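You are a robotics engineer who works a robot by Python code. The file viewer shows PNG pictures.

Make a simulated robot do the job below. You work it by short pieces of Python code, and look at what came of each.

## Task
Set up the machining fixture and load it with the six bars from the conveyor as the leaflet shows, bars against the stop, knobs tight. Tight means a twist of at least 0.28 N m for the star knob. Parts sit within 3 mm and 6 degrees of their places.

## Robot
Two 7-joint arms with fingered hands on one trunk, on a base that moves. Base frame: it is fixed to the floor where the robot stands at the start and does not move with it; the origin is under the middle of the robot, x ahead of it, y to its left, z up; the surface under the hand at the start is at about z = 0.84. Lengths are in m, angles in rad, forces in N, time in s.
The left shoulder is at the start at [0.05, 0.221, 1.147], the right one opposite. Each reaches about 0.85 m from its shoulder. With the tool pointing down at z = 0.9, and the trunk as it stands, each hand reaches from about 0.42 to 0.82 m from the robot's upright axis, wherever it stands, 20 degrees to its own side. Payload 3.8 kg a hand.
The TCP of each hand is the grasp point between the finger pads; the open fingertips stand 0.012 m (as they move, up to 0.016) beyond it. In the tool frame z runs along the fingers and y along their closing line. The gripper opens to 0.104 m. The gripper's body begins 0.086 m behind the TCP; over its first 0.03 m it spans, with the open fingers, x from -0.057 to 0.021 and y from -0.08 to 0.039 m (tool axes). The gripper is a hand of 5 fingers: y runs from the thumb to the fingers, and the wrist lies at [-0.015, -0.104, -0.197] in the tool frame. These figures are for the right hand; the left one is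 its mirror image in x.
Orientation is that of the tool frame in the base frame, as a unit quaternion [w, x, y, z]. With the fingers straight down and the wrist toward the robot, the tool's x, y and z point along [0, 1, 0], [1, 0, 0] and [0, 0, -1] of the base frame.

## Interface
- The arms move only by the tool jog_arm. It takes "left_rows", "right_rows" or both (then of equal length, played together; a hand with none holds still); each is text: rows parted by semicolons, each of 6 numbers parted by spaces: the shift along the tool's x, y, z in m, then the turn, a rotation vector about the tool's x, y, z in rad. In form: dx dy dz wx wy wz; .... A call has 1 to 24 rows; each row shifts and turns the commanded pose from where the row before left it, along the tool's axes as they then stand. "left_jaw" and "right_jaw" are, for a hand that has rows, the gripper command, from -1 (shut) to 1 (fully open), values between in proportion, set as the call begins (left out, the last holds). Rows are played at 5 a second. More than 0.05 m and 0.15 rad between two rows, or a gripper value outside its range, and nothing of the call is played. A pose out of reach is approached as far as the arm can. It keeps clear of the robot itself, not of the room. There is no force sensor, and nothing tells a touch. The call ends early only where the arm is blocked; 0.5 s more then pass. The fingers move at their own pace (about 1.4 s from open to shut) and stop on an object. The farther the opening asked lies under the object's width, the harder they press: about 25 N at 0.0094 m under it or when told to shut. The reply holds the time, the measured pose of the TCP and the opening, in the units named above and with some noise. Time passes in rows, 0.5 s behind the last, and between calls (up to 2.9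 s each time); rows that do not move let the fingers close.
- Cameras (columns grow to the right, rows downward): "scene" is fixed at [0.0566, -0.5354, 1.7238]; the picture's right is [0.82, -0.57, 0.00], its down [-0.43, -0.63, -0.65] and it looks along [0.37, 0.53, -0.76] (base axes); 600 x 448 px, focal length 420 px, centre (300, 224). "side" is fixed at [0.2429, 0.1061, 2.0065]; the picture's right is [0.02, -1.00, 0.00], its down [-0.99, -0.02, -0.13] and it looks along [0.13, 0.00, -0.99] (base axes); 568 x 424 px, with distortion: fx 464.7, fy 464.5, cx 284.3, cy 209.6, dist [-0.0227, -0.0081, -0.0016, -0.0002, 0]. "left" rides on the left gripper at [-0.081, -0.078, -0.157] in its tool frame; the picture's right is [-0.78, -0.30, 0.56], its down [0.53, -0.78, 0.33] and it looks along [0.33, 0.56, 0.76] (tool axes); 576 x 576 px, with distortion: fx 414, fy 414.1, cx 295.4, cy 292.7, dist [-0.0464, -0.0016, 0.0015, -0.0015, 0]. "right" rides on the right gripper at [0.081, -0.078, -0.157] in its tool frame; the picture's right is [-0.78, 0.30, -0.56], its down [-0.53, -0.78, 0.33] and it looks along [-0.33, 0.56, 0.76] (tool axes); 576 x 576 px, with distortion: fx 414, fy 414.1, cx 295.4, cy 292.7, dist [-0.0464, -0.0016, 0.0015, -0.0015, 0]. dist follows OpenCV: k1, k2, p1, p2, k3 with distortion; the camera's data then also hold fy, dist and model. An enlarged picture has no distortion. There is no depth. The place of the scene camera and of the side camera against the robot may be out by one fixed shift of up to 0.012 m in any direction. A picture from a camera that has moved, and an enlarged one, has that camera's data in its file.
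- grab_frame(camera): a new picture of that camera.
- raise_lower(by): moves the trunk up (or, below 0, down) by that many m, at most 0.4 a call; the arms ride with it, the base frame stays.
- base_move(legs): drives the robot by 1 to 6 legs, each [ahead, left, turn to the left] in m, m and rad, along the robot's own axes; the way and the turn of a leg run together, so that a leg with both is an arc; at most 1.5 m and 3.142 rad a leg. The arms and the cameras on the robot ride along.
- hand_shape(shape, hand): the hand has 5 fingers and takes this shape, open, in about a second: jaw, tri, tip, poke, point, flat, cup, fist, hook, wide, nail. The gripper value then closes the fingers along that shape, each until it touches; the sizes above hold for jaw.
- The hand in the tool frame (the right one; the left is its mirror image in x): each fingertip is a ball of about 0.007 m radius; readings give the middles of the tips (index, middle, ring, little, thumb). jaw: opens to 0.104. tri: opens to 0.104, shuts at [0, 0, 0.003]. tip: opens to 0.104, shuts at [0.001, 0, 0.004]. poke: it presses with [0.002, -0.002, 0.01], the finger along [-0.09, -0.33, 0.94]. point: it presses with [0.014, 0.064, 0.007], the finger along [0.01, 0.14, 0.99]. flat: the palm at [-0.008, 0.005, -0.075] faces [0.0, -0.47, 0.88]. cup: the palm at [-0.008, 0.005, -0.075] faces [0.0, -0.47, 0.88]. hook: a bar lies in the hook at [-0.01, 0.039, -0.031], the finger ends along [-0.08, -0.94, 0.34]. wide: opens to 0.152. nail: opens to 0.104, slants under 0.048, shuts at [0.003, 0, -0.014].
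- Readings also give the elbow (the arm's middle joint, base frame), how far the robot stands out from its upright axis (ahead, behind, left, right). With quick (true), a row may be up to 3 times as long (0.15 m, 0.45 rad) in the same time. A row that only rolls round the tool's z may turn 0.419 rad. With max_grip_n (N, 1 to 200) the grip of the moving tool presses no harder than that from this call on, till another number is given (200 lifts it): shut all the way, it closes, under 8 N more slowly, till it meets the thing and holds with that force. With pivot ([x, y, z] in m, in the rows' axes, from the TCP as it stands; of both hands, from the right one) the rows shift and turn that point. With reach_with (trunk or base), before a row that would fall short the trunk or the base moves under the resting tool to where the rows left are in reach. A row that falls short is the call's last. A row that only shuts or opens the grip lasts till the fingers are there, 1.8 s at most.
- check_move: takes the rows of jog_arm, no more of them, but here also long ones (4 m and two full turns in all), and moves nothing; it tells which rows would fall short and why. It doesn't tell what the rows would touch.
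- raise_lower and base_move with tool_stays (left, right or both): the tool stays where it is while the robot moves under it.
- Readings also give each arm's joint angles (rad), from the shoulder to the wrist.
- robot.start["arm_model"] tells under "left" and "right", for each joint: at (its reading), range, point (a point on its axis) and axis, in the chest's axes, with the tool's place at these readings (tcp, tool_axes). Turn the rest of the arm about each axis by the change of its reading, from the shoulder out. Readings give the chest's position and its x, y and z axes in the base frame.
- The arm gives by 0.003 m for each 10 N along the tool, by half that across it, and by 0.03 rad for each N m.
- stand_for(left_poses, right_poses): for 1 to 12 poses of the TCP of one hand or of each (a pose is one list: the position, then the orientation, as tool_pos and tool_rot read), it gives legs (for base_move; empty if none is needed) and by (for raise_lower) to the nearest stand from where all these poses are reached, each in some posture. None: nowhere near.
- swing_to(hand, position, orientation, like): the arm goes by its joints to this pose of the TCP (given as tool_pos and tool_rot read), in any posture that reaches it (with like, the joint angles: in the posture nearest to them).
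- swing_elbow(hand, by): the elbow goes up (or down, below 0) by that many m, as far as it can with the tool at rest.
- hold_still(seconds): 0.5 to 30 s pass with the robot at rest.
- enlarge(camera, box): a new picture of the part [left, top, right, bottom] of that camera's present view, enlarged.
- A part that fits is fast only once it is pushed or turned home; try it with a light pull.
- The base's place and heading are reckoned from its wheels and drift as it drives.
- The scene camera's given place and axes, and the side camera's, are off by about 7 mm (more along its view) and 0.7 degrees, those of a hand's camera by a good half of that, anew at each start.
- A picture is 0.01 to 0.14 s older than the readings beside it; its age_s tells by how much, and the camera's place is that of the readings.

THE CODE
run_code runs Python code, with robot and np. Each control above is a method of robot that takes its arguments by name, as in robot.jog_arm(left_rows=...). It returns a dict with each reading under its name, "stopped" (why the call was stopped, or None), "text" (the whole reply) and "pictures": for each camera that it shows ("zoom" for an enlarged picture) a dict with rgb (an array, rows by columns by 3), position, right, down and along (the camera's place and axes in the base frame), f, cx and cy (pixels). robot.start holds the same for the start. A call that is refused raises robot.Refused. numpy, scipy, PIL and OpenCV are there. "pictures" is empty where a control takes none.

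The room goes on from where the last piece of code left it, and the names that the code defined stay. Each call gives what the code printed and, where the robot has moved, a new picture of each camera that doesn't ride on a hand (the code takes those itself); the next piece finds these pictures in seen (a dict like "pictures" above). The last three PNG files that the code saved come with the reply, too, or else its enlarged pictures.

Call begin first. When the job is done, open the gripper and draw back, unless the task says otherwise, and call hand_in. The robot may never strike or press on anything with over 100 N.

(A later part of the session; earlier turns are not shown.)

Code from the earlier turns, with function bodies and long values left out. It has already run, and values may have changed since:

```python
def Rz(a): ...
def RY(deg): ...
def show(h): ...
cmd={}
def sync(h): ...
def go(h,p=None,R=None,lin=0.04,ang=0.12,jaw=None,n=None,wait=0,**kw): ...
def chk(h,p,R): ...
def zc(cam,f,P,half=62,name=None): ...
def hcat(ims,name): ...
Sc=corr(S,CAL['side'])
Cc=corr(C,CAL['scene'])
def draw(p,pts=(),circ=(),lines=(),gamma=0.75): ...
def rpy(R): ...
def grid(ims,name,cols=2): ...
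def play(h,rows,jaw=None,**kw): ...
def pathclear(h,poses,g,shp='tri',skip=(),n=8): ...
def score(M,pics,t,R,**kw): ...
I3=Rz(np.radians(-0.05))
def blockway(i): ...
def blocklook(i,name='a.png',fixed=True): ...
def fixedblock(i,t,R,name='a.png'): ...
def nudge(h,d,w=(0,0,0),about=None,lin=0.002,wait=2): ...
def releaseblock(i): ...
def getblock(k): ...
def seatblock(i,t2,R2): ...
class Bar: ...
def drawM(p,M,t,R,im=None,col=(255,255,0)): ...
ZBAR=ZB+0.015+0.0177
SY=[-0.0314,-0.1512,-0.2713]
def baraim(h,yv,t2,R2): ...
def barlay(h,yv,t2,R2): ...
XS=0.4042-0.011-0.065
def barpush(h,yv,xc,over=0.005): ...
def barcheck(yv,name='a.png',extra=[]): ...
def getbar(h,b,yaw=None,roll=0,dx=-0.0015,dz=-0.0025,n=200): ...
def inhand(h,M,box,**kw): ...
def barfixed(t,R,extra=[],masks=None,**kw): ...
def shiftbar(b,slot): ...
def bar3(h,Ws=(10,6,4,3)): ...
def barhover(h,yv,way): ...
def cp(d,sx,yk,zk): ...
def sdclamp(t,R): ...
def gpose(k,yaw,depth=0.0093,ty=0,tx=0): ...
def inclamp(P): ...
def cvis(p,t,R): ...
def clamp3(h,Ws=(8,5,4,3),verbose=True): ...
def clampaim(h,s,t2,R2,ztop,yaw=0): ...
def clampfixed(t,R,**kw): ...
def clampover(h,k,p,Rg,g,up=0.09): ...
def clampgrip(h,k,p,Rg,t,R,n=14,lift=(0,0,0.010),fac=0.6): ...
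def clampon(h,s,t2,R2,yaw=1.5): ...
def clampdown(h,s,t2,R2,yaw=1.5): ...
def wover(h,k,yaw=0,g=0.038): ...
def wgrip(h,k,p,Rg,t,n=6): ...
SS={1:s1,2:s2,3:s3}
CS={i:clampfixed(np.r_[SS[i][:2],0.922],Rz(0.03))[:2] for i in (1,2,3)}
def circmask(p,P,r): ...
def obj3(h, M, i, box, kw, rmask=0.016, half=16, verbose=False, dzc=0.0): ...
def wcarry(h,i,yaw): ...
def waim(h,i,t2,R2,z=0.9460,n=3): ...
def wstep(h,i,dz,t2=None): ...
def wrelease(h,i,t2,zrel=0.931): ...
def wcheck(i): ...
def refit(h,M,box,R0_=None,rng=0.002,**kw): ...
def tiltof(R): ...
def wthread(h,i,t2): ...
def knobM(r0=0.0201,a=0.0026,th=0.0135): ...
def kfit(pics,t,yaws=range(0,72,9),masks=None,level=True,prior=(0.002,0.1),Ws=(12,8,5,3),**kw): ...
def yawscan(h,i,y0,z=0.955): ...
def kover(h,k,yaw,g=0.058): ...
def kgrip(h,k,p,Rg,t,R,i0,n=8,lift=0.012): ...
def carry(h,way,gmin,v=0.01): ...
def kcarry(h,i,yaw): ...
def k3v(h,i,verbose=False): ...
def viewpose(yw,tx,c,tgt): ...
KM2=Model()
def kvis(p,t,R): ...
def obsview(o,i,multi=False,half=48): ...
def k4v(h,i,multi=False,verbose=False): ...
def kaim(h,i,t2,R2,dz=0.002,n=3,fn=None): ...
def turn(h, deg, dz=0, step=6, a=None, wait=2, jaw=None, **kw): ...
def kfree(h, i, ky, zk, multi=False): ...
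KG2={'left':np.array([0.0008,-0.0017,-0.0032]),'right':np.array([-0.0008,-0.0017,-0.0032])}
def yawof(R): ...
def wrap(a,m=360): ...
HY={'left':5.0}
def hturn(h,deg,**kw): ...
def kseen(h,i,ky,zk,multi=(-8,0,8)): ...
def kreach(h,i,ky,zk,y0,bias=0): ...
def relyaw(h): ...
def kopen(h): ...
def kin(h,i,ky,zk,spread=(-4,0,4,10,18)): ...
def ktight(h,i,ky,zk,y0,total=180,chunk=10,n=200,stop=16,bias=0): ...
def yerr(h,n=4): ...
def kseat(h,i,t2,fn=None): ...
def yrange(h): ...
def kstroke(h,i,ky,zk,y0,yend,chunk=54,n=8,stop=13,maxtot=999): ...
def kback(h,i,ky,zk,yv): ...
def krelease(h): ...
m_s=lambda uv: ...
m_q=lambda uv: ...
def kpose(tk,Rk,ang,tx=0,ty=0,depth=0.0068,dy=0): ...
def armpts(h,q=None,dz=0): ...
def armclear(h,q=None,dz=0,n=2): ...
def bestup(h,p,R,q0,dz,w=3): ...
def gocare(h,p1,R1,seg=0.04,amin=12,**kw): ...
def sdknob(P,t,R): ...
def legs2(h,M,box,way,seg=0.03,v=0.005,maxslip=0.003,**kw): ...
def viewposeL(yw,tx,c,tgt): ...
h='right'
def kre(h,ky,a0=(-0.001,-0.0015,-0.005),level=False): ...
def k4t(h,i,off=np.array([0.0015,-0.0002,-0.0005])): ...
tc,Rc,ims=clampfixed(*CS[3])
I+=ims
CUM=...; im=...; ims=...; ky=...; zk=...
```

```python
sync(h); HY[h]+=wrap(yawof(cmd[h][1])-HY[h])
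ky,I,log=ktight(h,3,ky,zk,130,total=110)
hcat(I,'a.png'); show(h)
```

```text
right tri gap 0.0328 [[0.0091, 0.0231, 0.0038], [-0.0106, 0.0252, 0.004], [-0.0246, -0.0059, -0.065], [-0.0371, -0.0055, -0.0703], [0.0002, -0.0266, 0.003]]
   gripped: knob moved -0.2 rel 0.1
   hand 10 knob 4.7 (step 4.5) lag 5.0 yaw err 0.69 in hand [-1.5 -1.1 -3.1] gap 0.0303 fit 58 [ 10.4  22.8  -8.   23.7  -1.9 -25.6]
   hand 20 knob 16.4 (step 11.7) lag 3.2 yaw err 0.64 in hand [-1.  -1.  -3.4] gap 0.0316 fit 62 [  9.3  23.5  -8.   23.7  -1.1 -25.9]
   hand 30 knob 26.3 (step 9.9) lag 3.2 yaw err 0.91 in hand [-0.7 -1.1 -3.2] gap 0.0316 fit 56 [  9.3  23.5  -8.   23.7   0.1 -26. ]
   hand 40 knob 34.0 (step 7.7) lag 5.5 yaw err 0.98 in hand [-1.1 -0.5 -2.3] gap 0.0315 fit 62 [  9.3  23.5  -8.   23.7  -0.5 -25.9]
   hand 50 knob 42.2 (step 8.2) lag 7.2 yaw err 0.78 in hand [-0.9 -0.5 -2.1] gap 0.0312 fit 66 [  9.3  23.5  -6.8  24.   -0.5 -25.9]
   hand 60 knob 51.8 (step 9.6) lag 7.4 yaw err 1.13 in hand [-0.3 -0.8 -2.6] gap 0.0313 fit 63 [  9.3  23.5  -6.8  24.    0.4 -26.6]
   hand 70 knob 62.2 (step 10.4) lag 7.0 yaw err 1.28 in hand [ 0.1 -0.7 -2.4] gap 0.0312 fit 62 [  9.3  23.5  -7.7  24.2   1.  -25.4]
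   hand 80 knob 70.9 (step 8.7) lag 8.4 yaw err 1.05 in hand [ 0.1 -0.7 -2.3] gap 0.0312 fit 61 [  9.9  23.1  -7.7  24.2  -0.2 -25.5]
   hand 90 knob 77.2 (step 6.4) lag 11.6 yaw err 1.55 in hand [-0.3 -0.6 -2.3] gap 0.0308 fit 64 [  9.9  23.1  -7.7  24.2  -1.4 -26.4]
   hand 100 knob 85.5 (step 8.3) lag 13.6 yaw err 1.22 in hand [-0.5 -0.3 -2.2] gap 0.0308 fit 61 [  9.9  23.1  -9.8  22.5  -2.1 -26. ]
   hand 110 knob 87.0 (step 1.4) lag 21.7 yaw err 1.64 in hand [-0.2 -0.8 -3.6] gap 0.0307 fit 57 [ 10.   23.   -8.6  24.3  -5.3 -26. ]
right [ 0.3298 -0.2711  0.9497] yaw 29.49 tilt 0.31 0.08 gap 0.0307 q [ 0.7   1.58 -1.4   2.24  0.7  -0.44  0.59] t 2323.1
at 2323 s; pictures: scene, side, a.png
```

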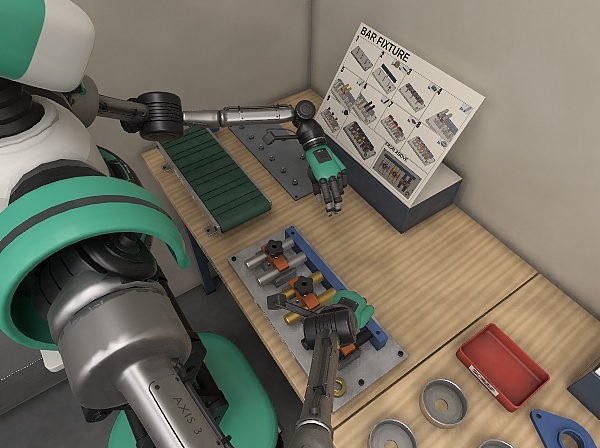

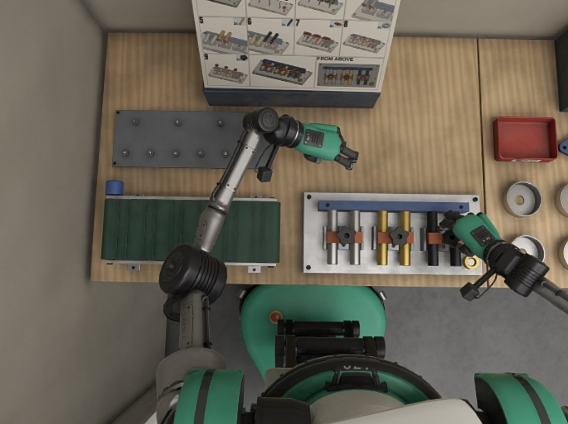

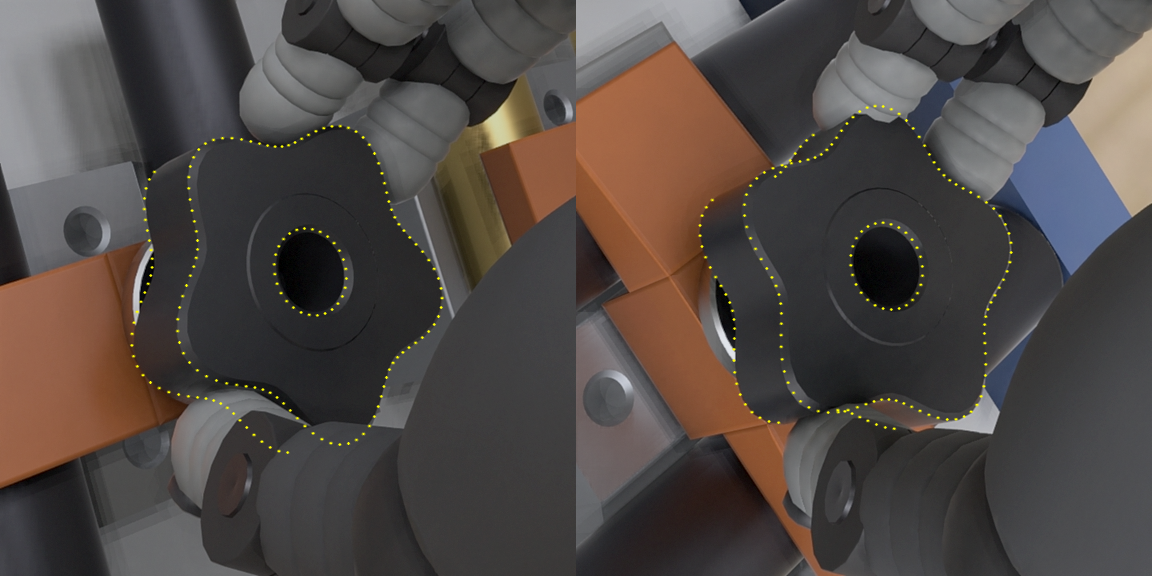

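```python
krelease(h); show(h)
hturn(h,112-HY[h],step=10,a=KG2[h]); t2,R2,ims=kfree(h,3,ky,zk); ky=rpy(R2)[2]; zk=t2[2]; hcat(ims,'a.png')
```

```text
right tri gap 0.06 [[0.0087, 0.038, 0.0041], [-0.008, 0.0384, 0.0026], [-0.0256, -0.0068, -0.0555], [-0.0366, -0.0083, -0.0621], [-0.0011, -0.038, 0.0027]]
loaded [ 0.076  -0.035   1.6379] free [0.0361 0.1232 0.302 ] twist N m 0.78
right [ 0.33   -0.2718  0.9499] yaw 28.15 tilt 0.12 0.20 gap 0.06 q [ 0.7   1.58 -1.39  2.24  0.67 -0.45  0.63] t 2333.1
  free knob [ 0.3276 -0.2718  0.9527] [  0.5   0.1 -19.9] hub over washer mm 0.4 inl 172 obs 89
at 2336 s; pictures: scene, side, a.png
```

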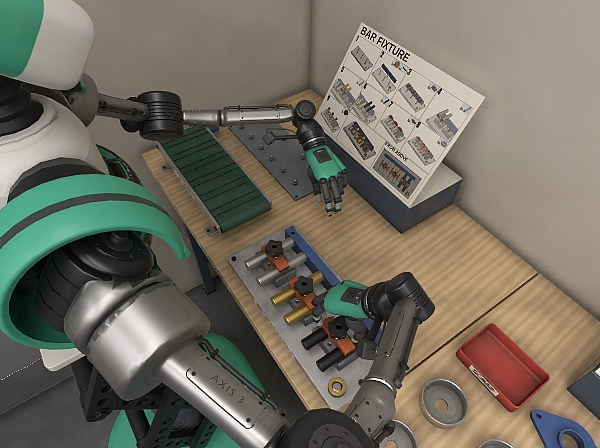

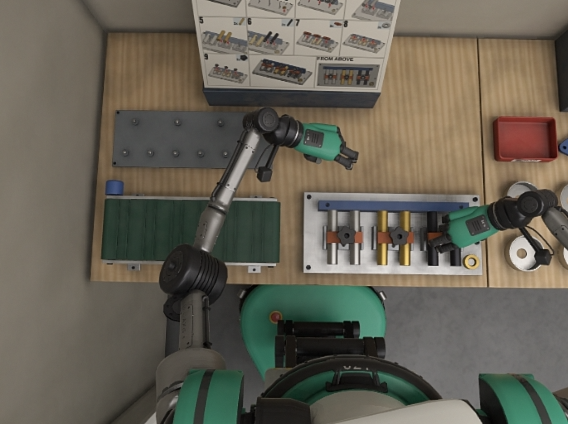

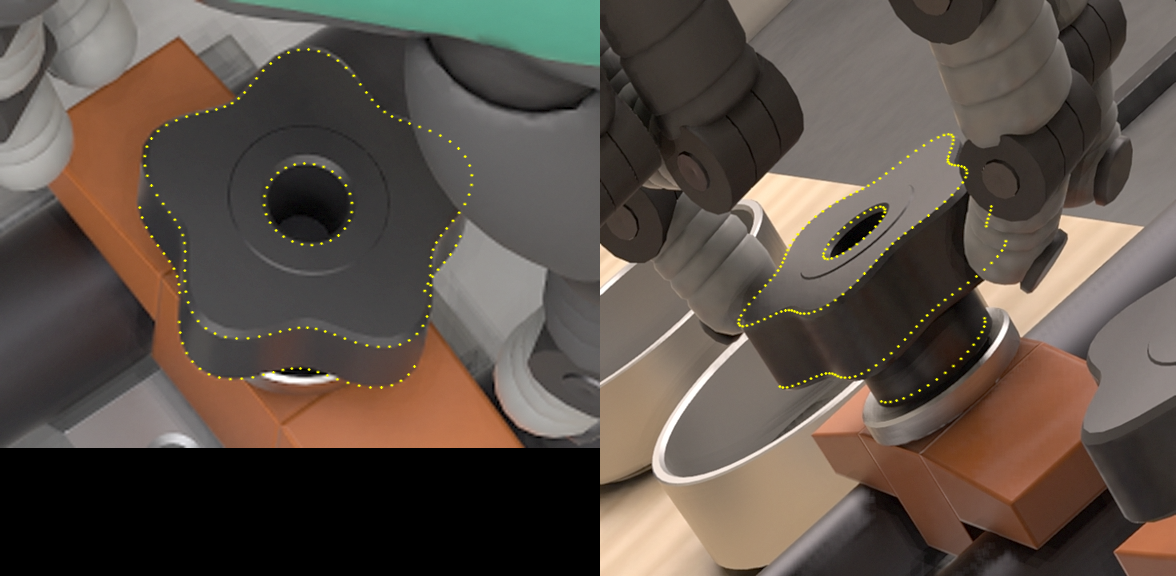

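```python
sync(h); go(h,cmd[h][0]+[0,0,0.05],lin=0.008,wait=1); go(h,cmd[h][0]+[0,0,0.05],lin=0.015,wait=2); show(h); show('left')
print(chk('right',np.array([0.44,-0.50,1.06]),RY(30)))
print(chk('left',np.array([0.46,0.40,1.06]),RY(-10)))
```

```text
right [ 0.3275 -0.2713  1.0493] yaw 111.79 tilt -0.02 0.11 gap 0.0603 q [ 0.95  1.37 -1.17  1.92  2.04 -1.35 -1.54] t 2338.5
left [0.4982 0.0012 0.9598] yaw -99.76 tilt -19.70 3.53 gap 0.057 q [ 0.82  0.25 -0.78  0.92  1.68 -1.33 -1.52] t 2338.5
every row is in reach
every row is in reach
at 2339 s; pictures: scene, side
```

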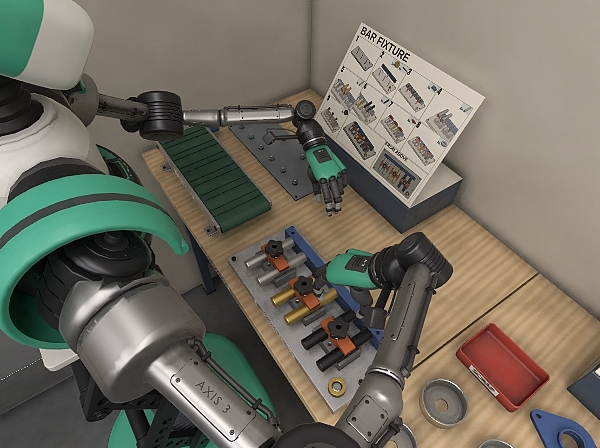

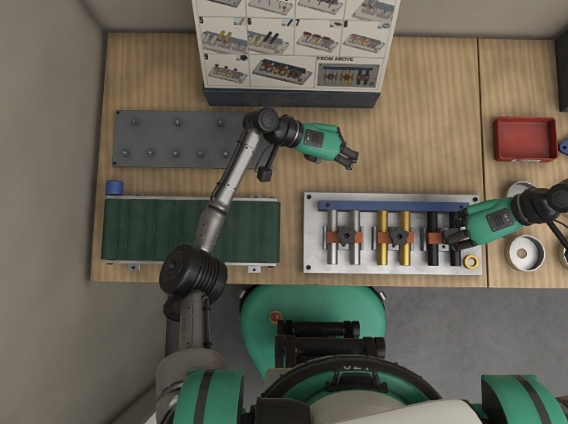

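```python
gocare('right',np.array([0.44,-0.50,1.08]),RY(30))
sync('left'); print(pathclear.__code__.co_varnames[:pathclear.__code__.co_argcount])
gocare('left',cmd['left'][0]+[-0.03,0.0,0.09],cmd['left'][1])
show('right'); show('left')
```

```text
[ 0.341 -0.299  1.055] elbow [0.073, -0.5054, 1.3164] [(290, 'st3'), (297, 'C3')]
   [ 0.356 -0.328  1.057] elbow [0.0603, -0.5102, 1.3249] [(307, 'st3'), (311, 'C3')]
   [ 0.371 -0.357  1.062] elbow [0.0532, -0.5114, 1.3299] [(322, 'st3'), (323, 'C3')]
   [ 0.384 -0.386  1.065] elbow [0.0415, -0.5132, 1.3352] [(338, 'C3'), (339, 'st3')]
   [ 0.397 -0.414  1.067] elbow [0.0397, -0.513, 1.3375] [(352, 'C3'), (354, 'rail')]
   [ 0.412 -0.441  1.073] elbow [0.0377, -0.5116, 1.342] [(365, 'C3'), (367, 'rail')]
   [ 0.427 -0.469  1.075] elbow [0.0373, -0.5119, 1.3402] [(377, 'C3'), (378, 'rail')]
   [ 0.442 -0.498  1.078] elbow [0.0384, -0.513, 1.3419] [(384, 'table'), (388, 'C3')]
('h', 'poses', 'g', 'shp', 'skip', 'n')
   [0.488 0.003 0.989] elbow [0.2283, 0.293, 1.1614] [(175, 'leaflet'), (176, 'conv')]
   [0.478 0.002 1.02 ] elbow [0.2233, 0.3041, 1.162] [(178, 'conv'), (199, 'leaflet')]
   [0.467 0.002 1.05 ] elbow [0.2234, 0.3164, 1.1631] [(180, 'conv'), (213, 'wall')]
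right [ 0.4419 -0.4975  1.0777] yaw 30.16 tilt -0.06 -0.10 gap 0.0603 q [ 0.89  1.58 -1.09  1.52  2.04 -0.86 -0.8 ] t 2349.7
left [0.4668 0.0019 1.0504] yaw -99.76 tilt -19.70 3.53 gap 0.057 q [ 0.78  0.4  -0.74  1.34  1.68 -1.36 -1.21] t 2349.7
at 2350 s; pictures: scene, side
```

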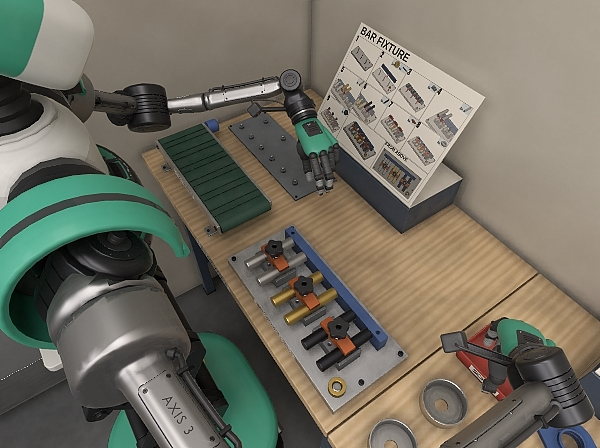

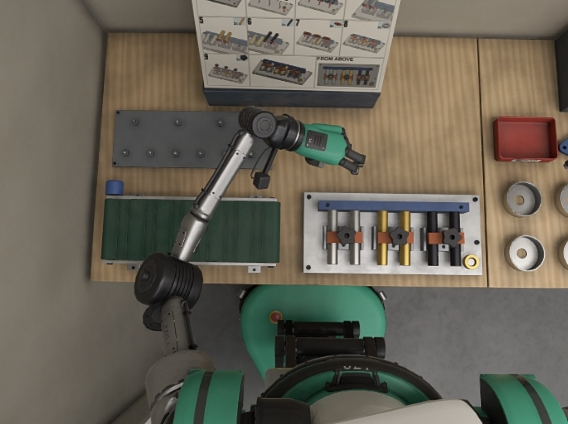

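```python
print(chk('left',np.array([0.45,0.25,1.08]),RY(-30)))
gocare('left',np.array([0.45,0.25,1.08]),RY(-30),amin=40)
for hh in ('left','right'):
    play(hh,[np.zeros(6)]*4,1.0); show(hh)
```

```text
every row is in reach
   [0.464 0.038 1.055] elbow [0.1988, 0.3524, 1.1659] [(175, 'wall'), (185, 'conv')]
   [0.463 0.072 1.058] elbow [0.1743, 0.3861, 1.1672] [(143, 'wall'), (194, 'conv')]
   [0.459 0.108 1.064] elbow [0.1533, 0.4141, 1.1772] [(115, 'wall'), (210, 'conv')]
   [0.457 0.144 1.067] elbow [0.1316, 0.4378, 1.192] [(91, 'wall'), (231, 'conv')]
   [0.456 0.178 1.072] elbow [0.1185, 0.4558, 1.2042] [(71, 'wall'), (252, 'conv')]
   [0.452 0.216 1.076] elbow [0.098, 0.4762, 1.2246] [(55, 'wall'), (278, 'conv')]
   [0.45  0.25  1.079] elbow [0.0872, 0.4861, 1.2457] [(42, 'wall'), (299, 'conv')]
left [0.4501 0.2509 1.0797] yaw -30.16 tilt -0.13 -0.47 gap 0.0983 q [ 0.44  1.19 -0.5   2.05  1.17 -1.04  0.12] t 2362.6
right [ 0.4405 -0.4988  1.0787] yaw 30.16 tilt -0.06 -0.10 gap 0.1027 q [ 0.9   1.58 -1.09  1.51  2.04 -0.86 -0.8 ] t 2364.2
at 2364 s; pictures: scene, side
```

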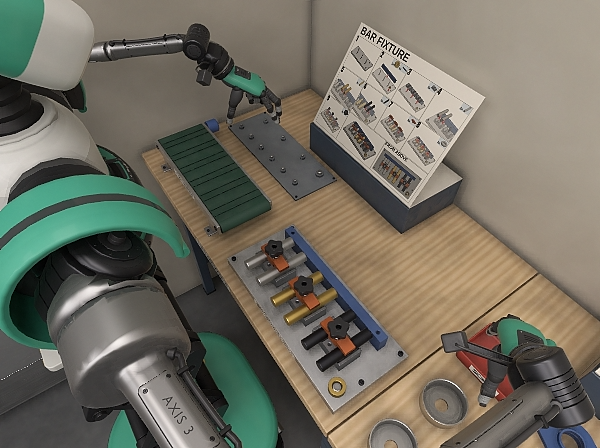

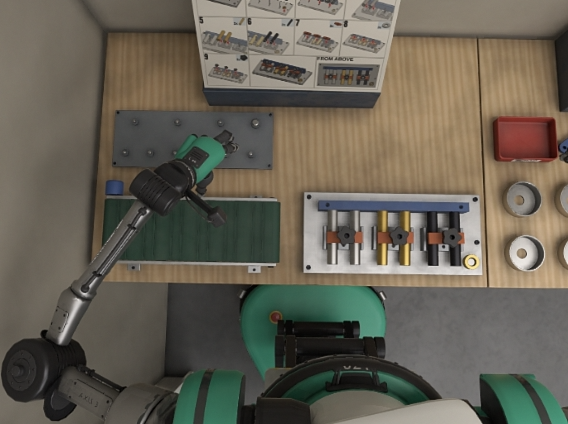

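```python
import io,contextlib
I=[]
for i in (1,2,3):
    for dy in (0.027,-0.027):
        with contextlib.redirect_stdout(io.StringIO()): tb,Rb,ims=barfixed(np.array([XS,SY[i-1]+dy,ZBAR]),I3,level=True)
        print('bar',i,dy,tb,'gap to rail mm %.1f'%((XS-tb[0])*1e3),np.round(rpy(Rb),1))
    with contextlib.redirect_stdout(io.StringIO()): tc,Rc,ims=clampfixed(*CS[i])
    print('clamp',i,tc,np.round(rpy(Rc),1))
    t=np.r_[SS[i][:2],0.9525]; pics=[zc('scene',Cc,t-[0,0,0.008],20),zc('side',Sc,t,18)]
    with contextlib.redirect_stdout(io.StringIO()): res=[score(KM2,pics,t,Rz(np.radians(a)),Ws=(10,6,4,3),prior=(0.001,0.05)) for a in range(0,72,9)]
    n,t1,R1=max(res,key=lambda r:r[0]); print('knob',i,t1,np.round(rpy(R1),1),n); I+=[drawM(pics[0],KM2,t1,R1)]
hcat(I,'a.png')
from PIL import Image
a=robot.enlarge(camera='side',box=[295,165,491,300])['pictures']['zoom']['rgb']; b=robot.enlarge(camera='scene',box=[220,215,420,415])['pictures']['zoom']['rgb']
c=robot.enlarge(camera='side',box=[312,55,382,92])['pictures']['zoom']['rgb']; d=robot.enlarge(camera='scene',box=[310,15,490,210])['pictures']['zoom']['rgb']
def side_by(ims,name,s=1.5):
    H=max(i.shape[0] for i in ims); W=sum(i.shape[1] for i in ims); o=np.zeros((H,W,3),np.uint8); x=0
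    for i in ims: o[:i.shape[0],x:x+i.shape[1]]=i; x+=i.shape[1]
    Image.fromarray(o).resize((int(W*s),int(H*s)),Image.LANCZOS).save(name)
side_by([a,c],'b.png'); side_by([b,d],'c.png')
```

```text
bar 1 0.027 [ 0.3286 -0.0044  0.8951] gap to rail mm -0.4 [ 0.   0.  -0.3]
bar 1 -0.027 [ 0.3283 -0.0583  0.8948] gap to rail mm -0.1 [ 0.   0.  -0.3]
clamp 1 [ 0.327  -0.0316  0.9218] [0.3 0.3 0.5]
knob 1 [ 0.3282 -0.0315  0.952 ] [ 1.5 -0.2 11.6] 179
bar 2 0.027 [ 0.3286 -0.1241  0.8948] gap to rail mm -0.4 [ 0.   0.  -1.2]
bar 2 -0.027 [ 0.3281 -0.1781  0.8949] gap to rail mm 0.1 [ 0.   0.  -1.2]
clamp 2 [ 0.3281 -0.1506  0.9213] [0.4 0.4 1.1]
knob 2 [ 0.3279 -0.1515  0.9521] [ 2.  -0.1  4.1] 206
bar 3 0.027 [ 0.3287 -0.2444  0.8952] gap to rail mm -0.5 [ 0.   0.  -0.3]
bar 3 -0.027 [ 0.3283 -0.2983  0.8953] gap to rail mm -0.1 [ 0.   0.  -0.2]
clamp 3 [ 0.3284 -0.2711  0.9214] [0.3 0.7 1. ]
knob 3 [ 0.3282 -0.2715  0.9517] [ 2.9  1.3 53. ] 200
at 2364 s; pictures: a.png, b.png, c.png
```

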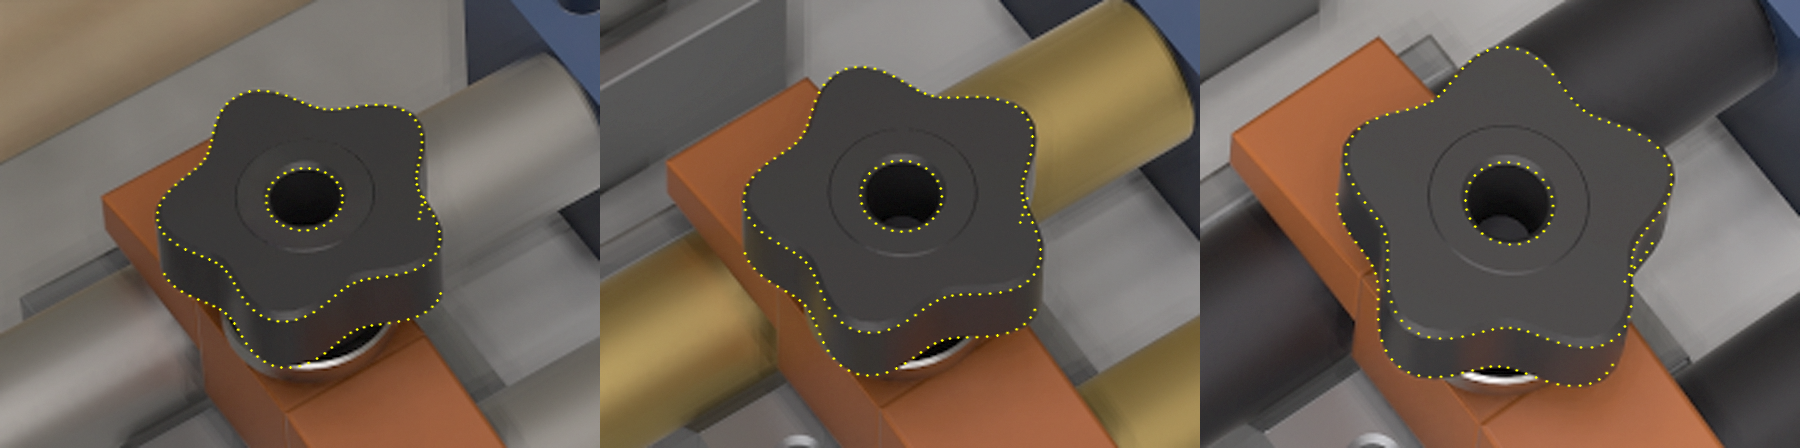

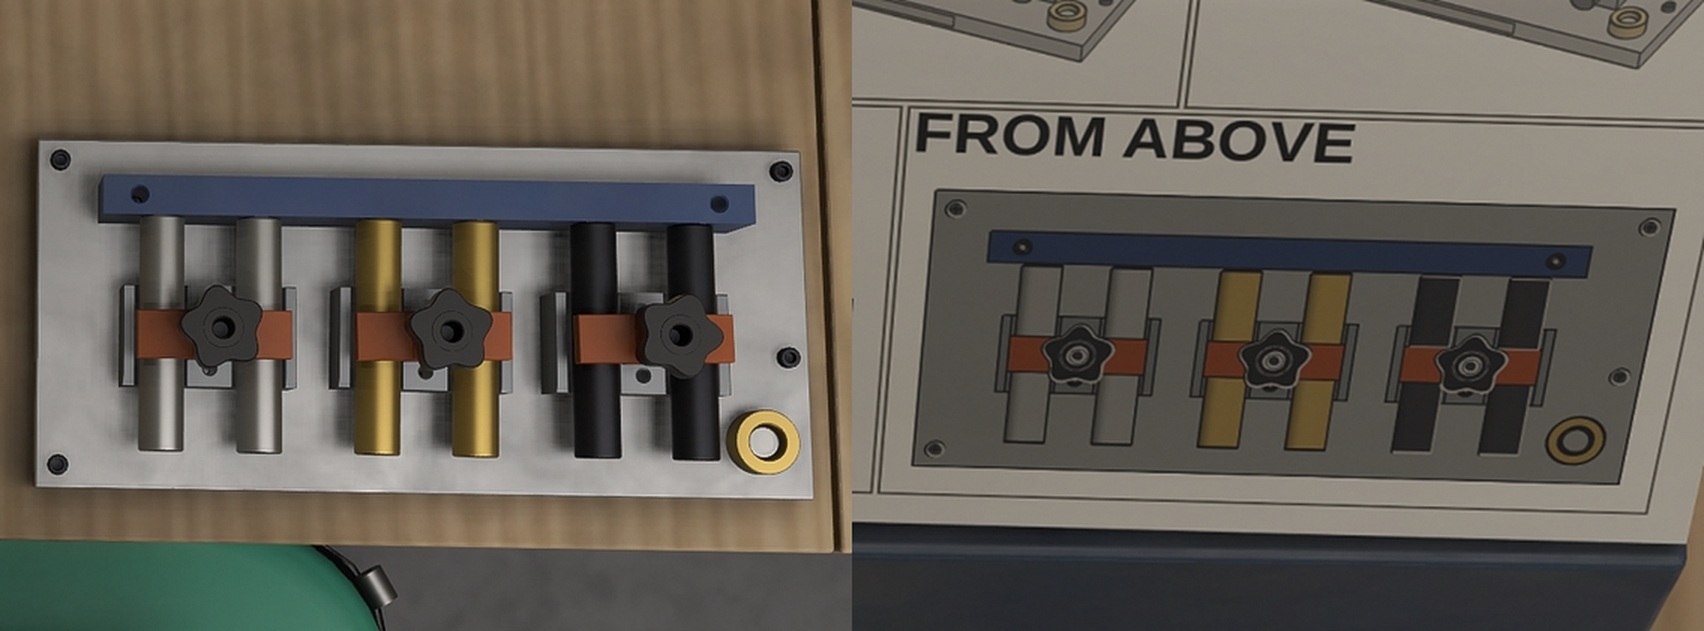

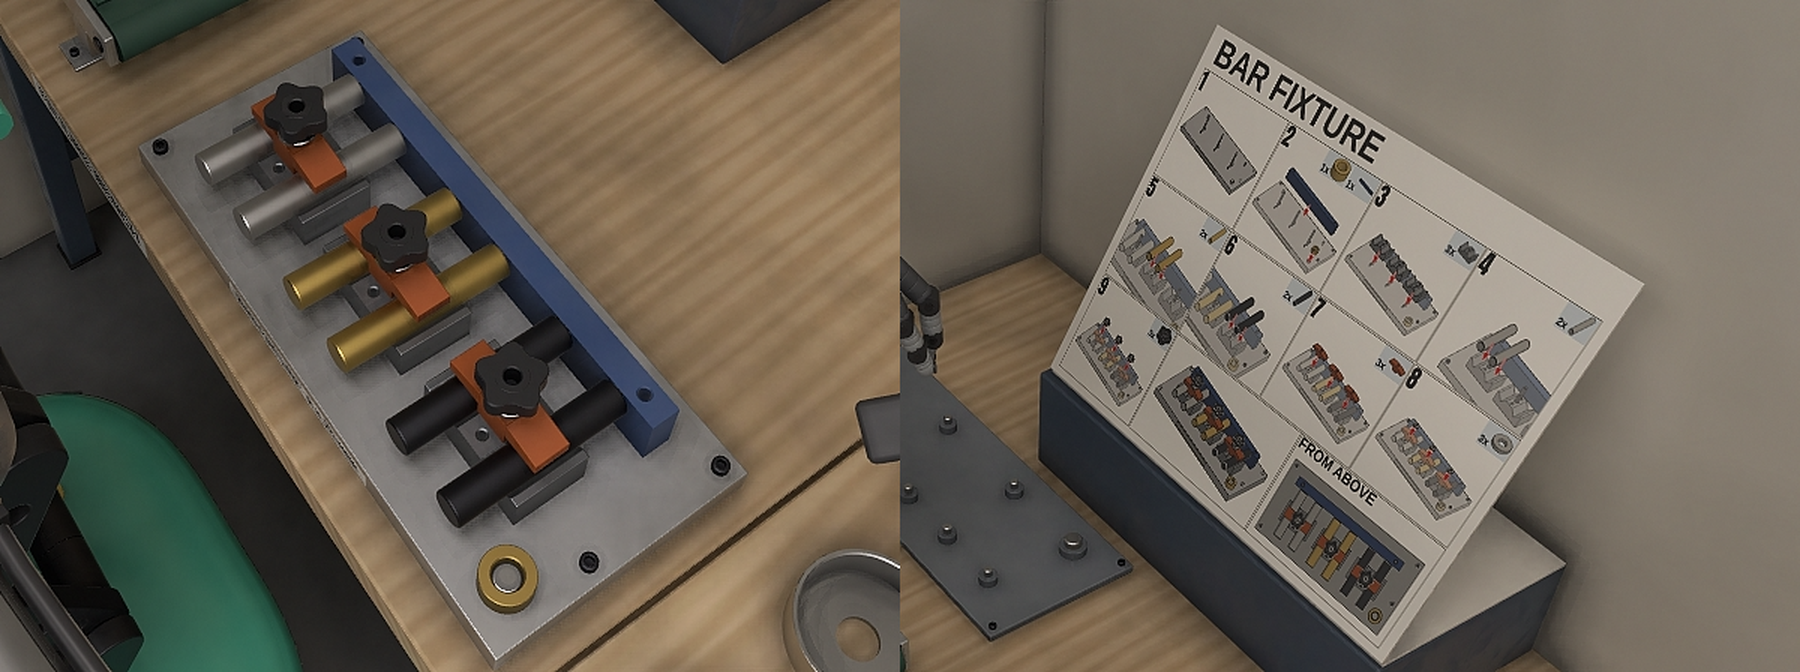

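```python
robot.hold_still(seconds=5)
s=robot.grab_frame(camera='side')['pictures']['side']['rgb']; c=robot.grab_frame(camera='scene')['pictures']['scene']['rgb']
side_by([robot.start['pictures']['side']['rgb'],s],'a.png',1.5); side_by([robot.start['pictures']['scene']['rgb'],c],'b.png',1.5)
P=np.array([0.275,-0.344,0.868]); hcat([draw(zc('scene',Cc,P,22)),draw(zc('side',Sc,P,18))],'c.png')
```

```text
at 2369 s; pictures: scene, side, a.png, b.png, c.png
```

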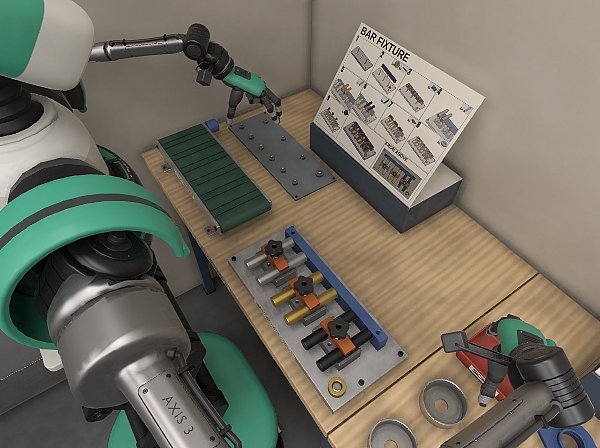

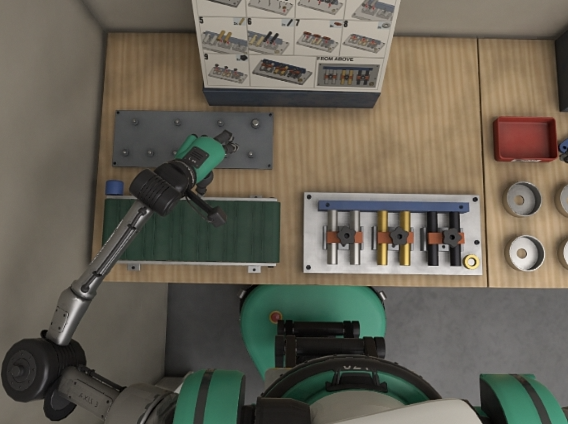

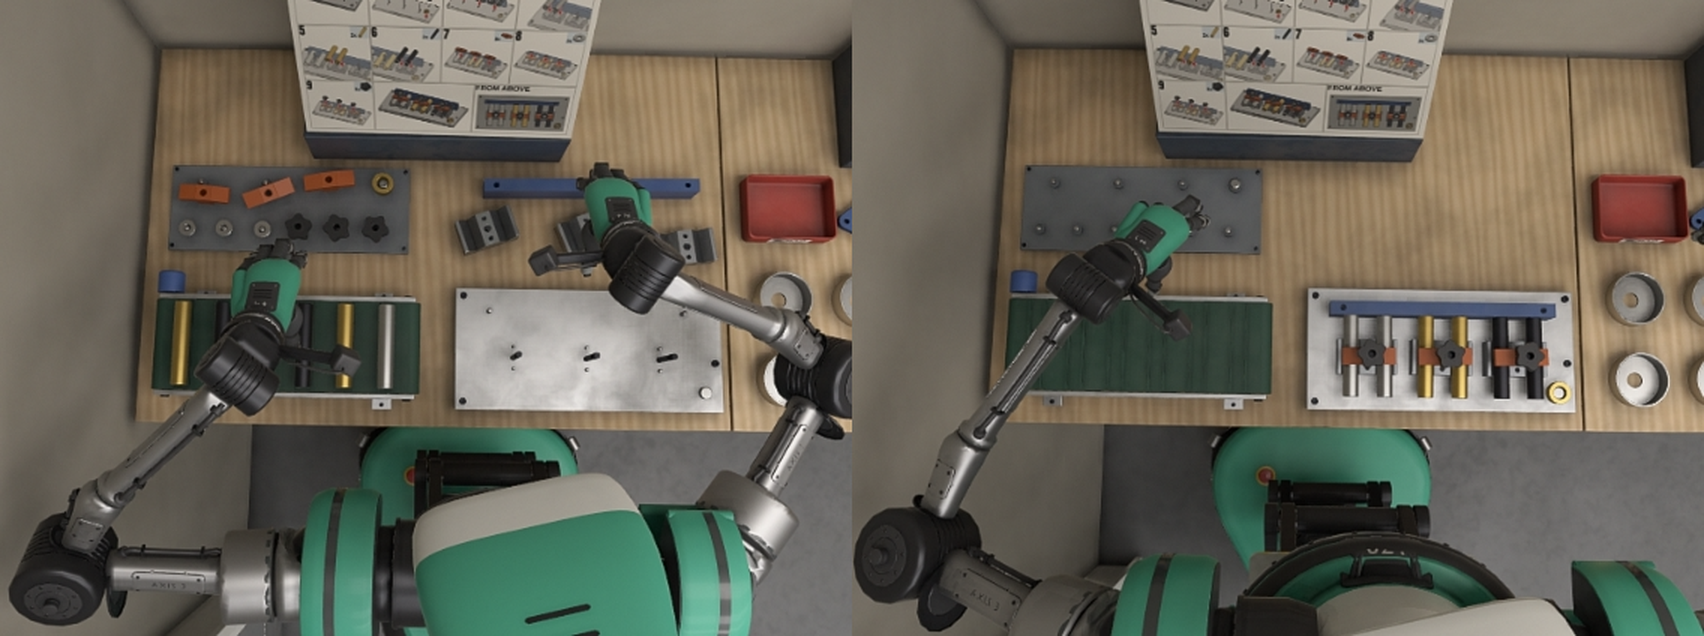

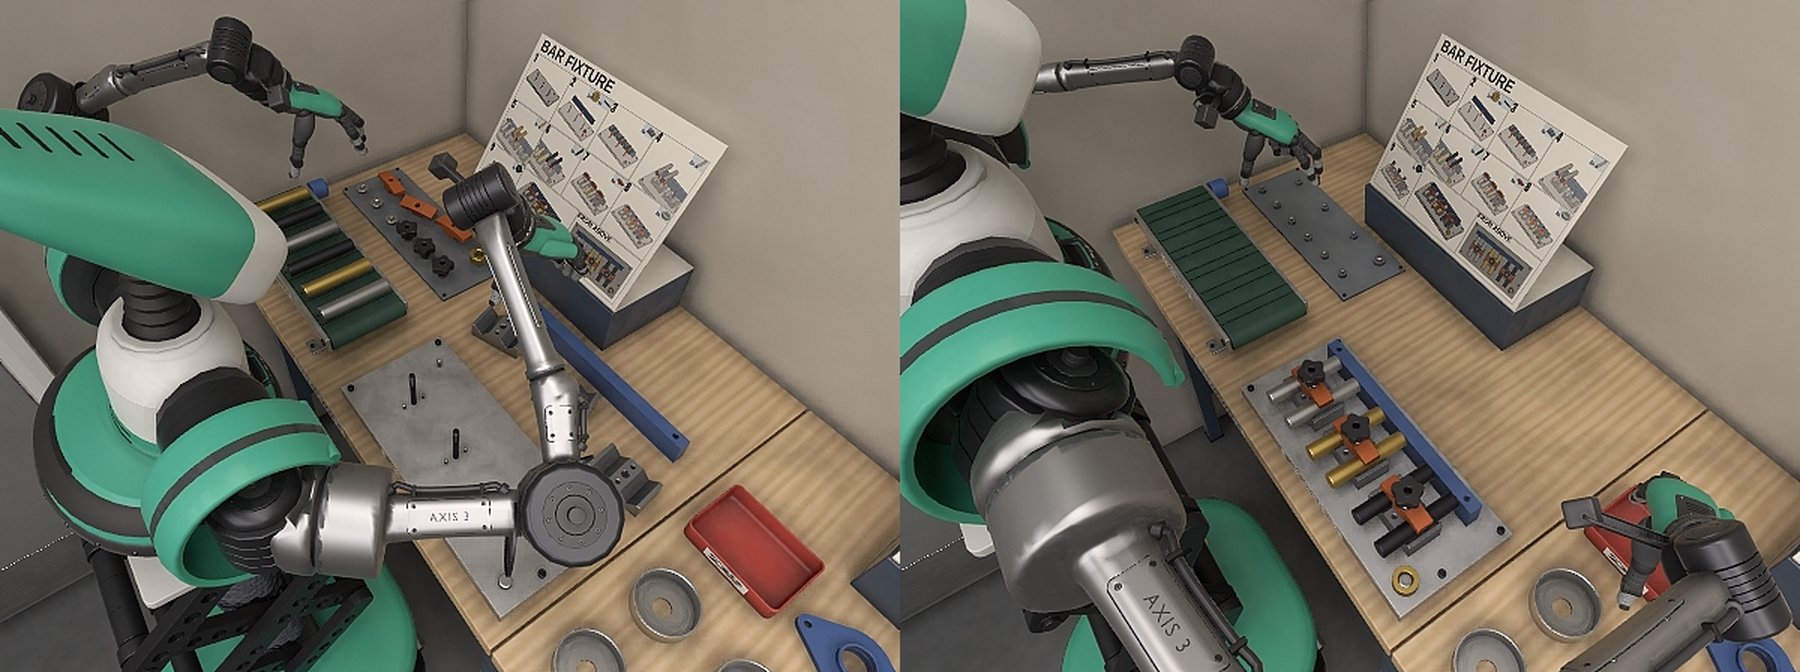

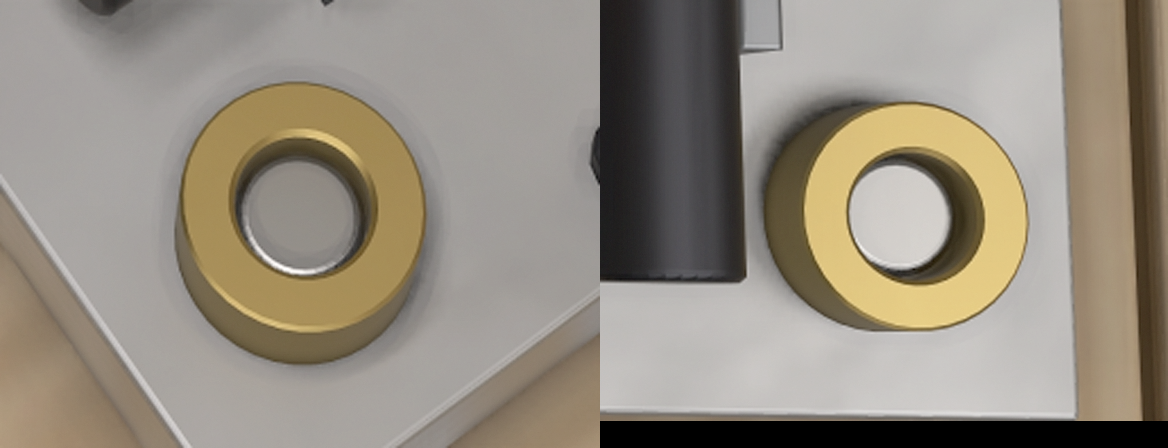

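Request:
hand_in()

```text
Handed in.
```

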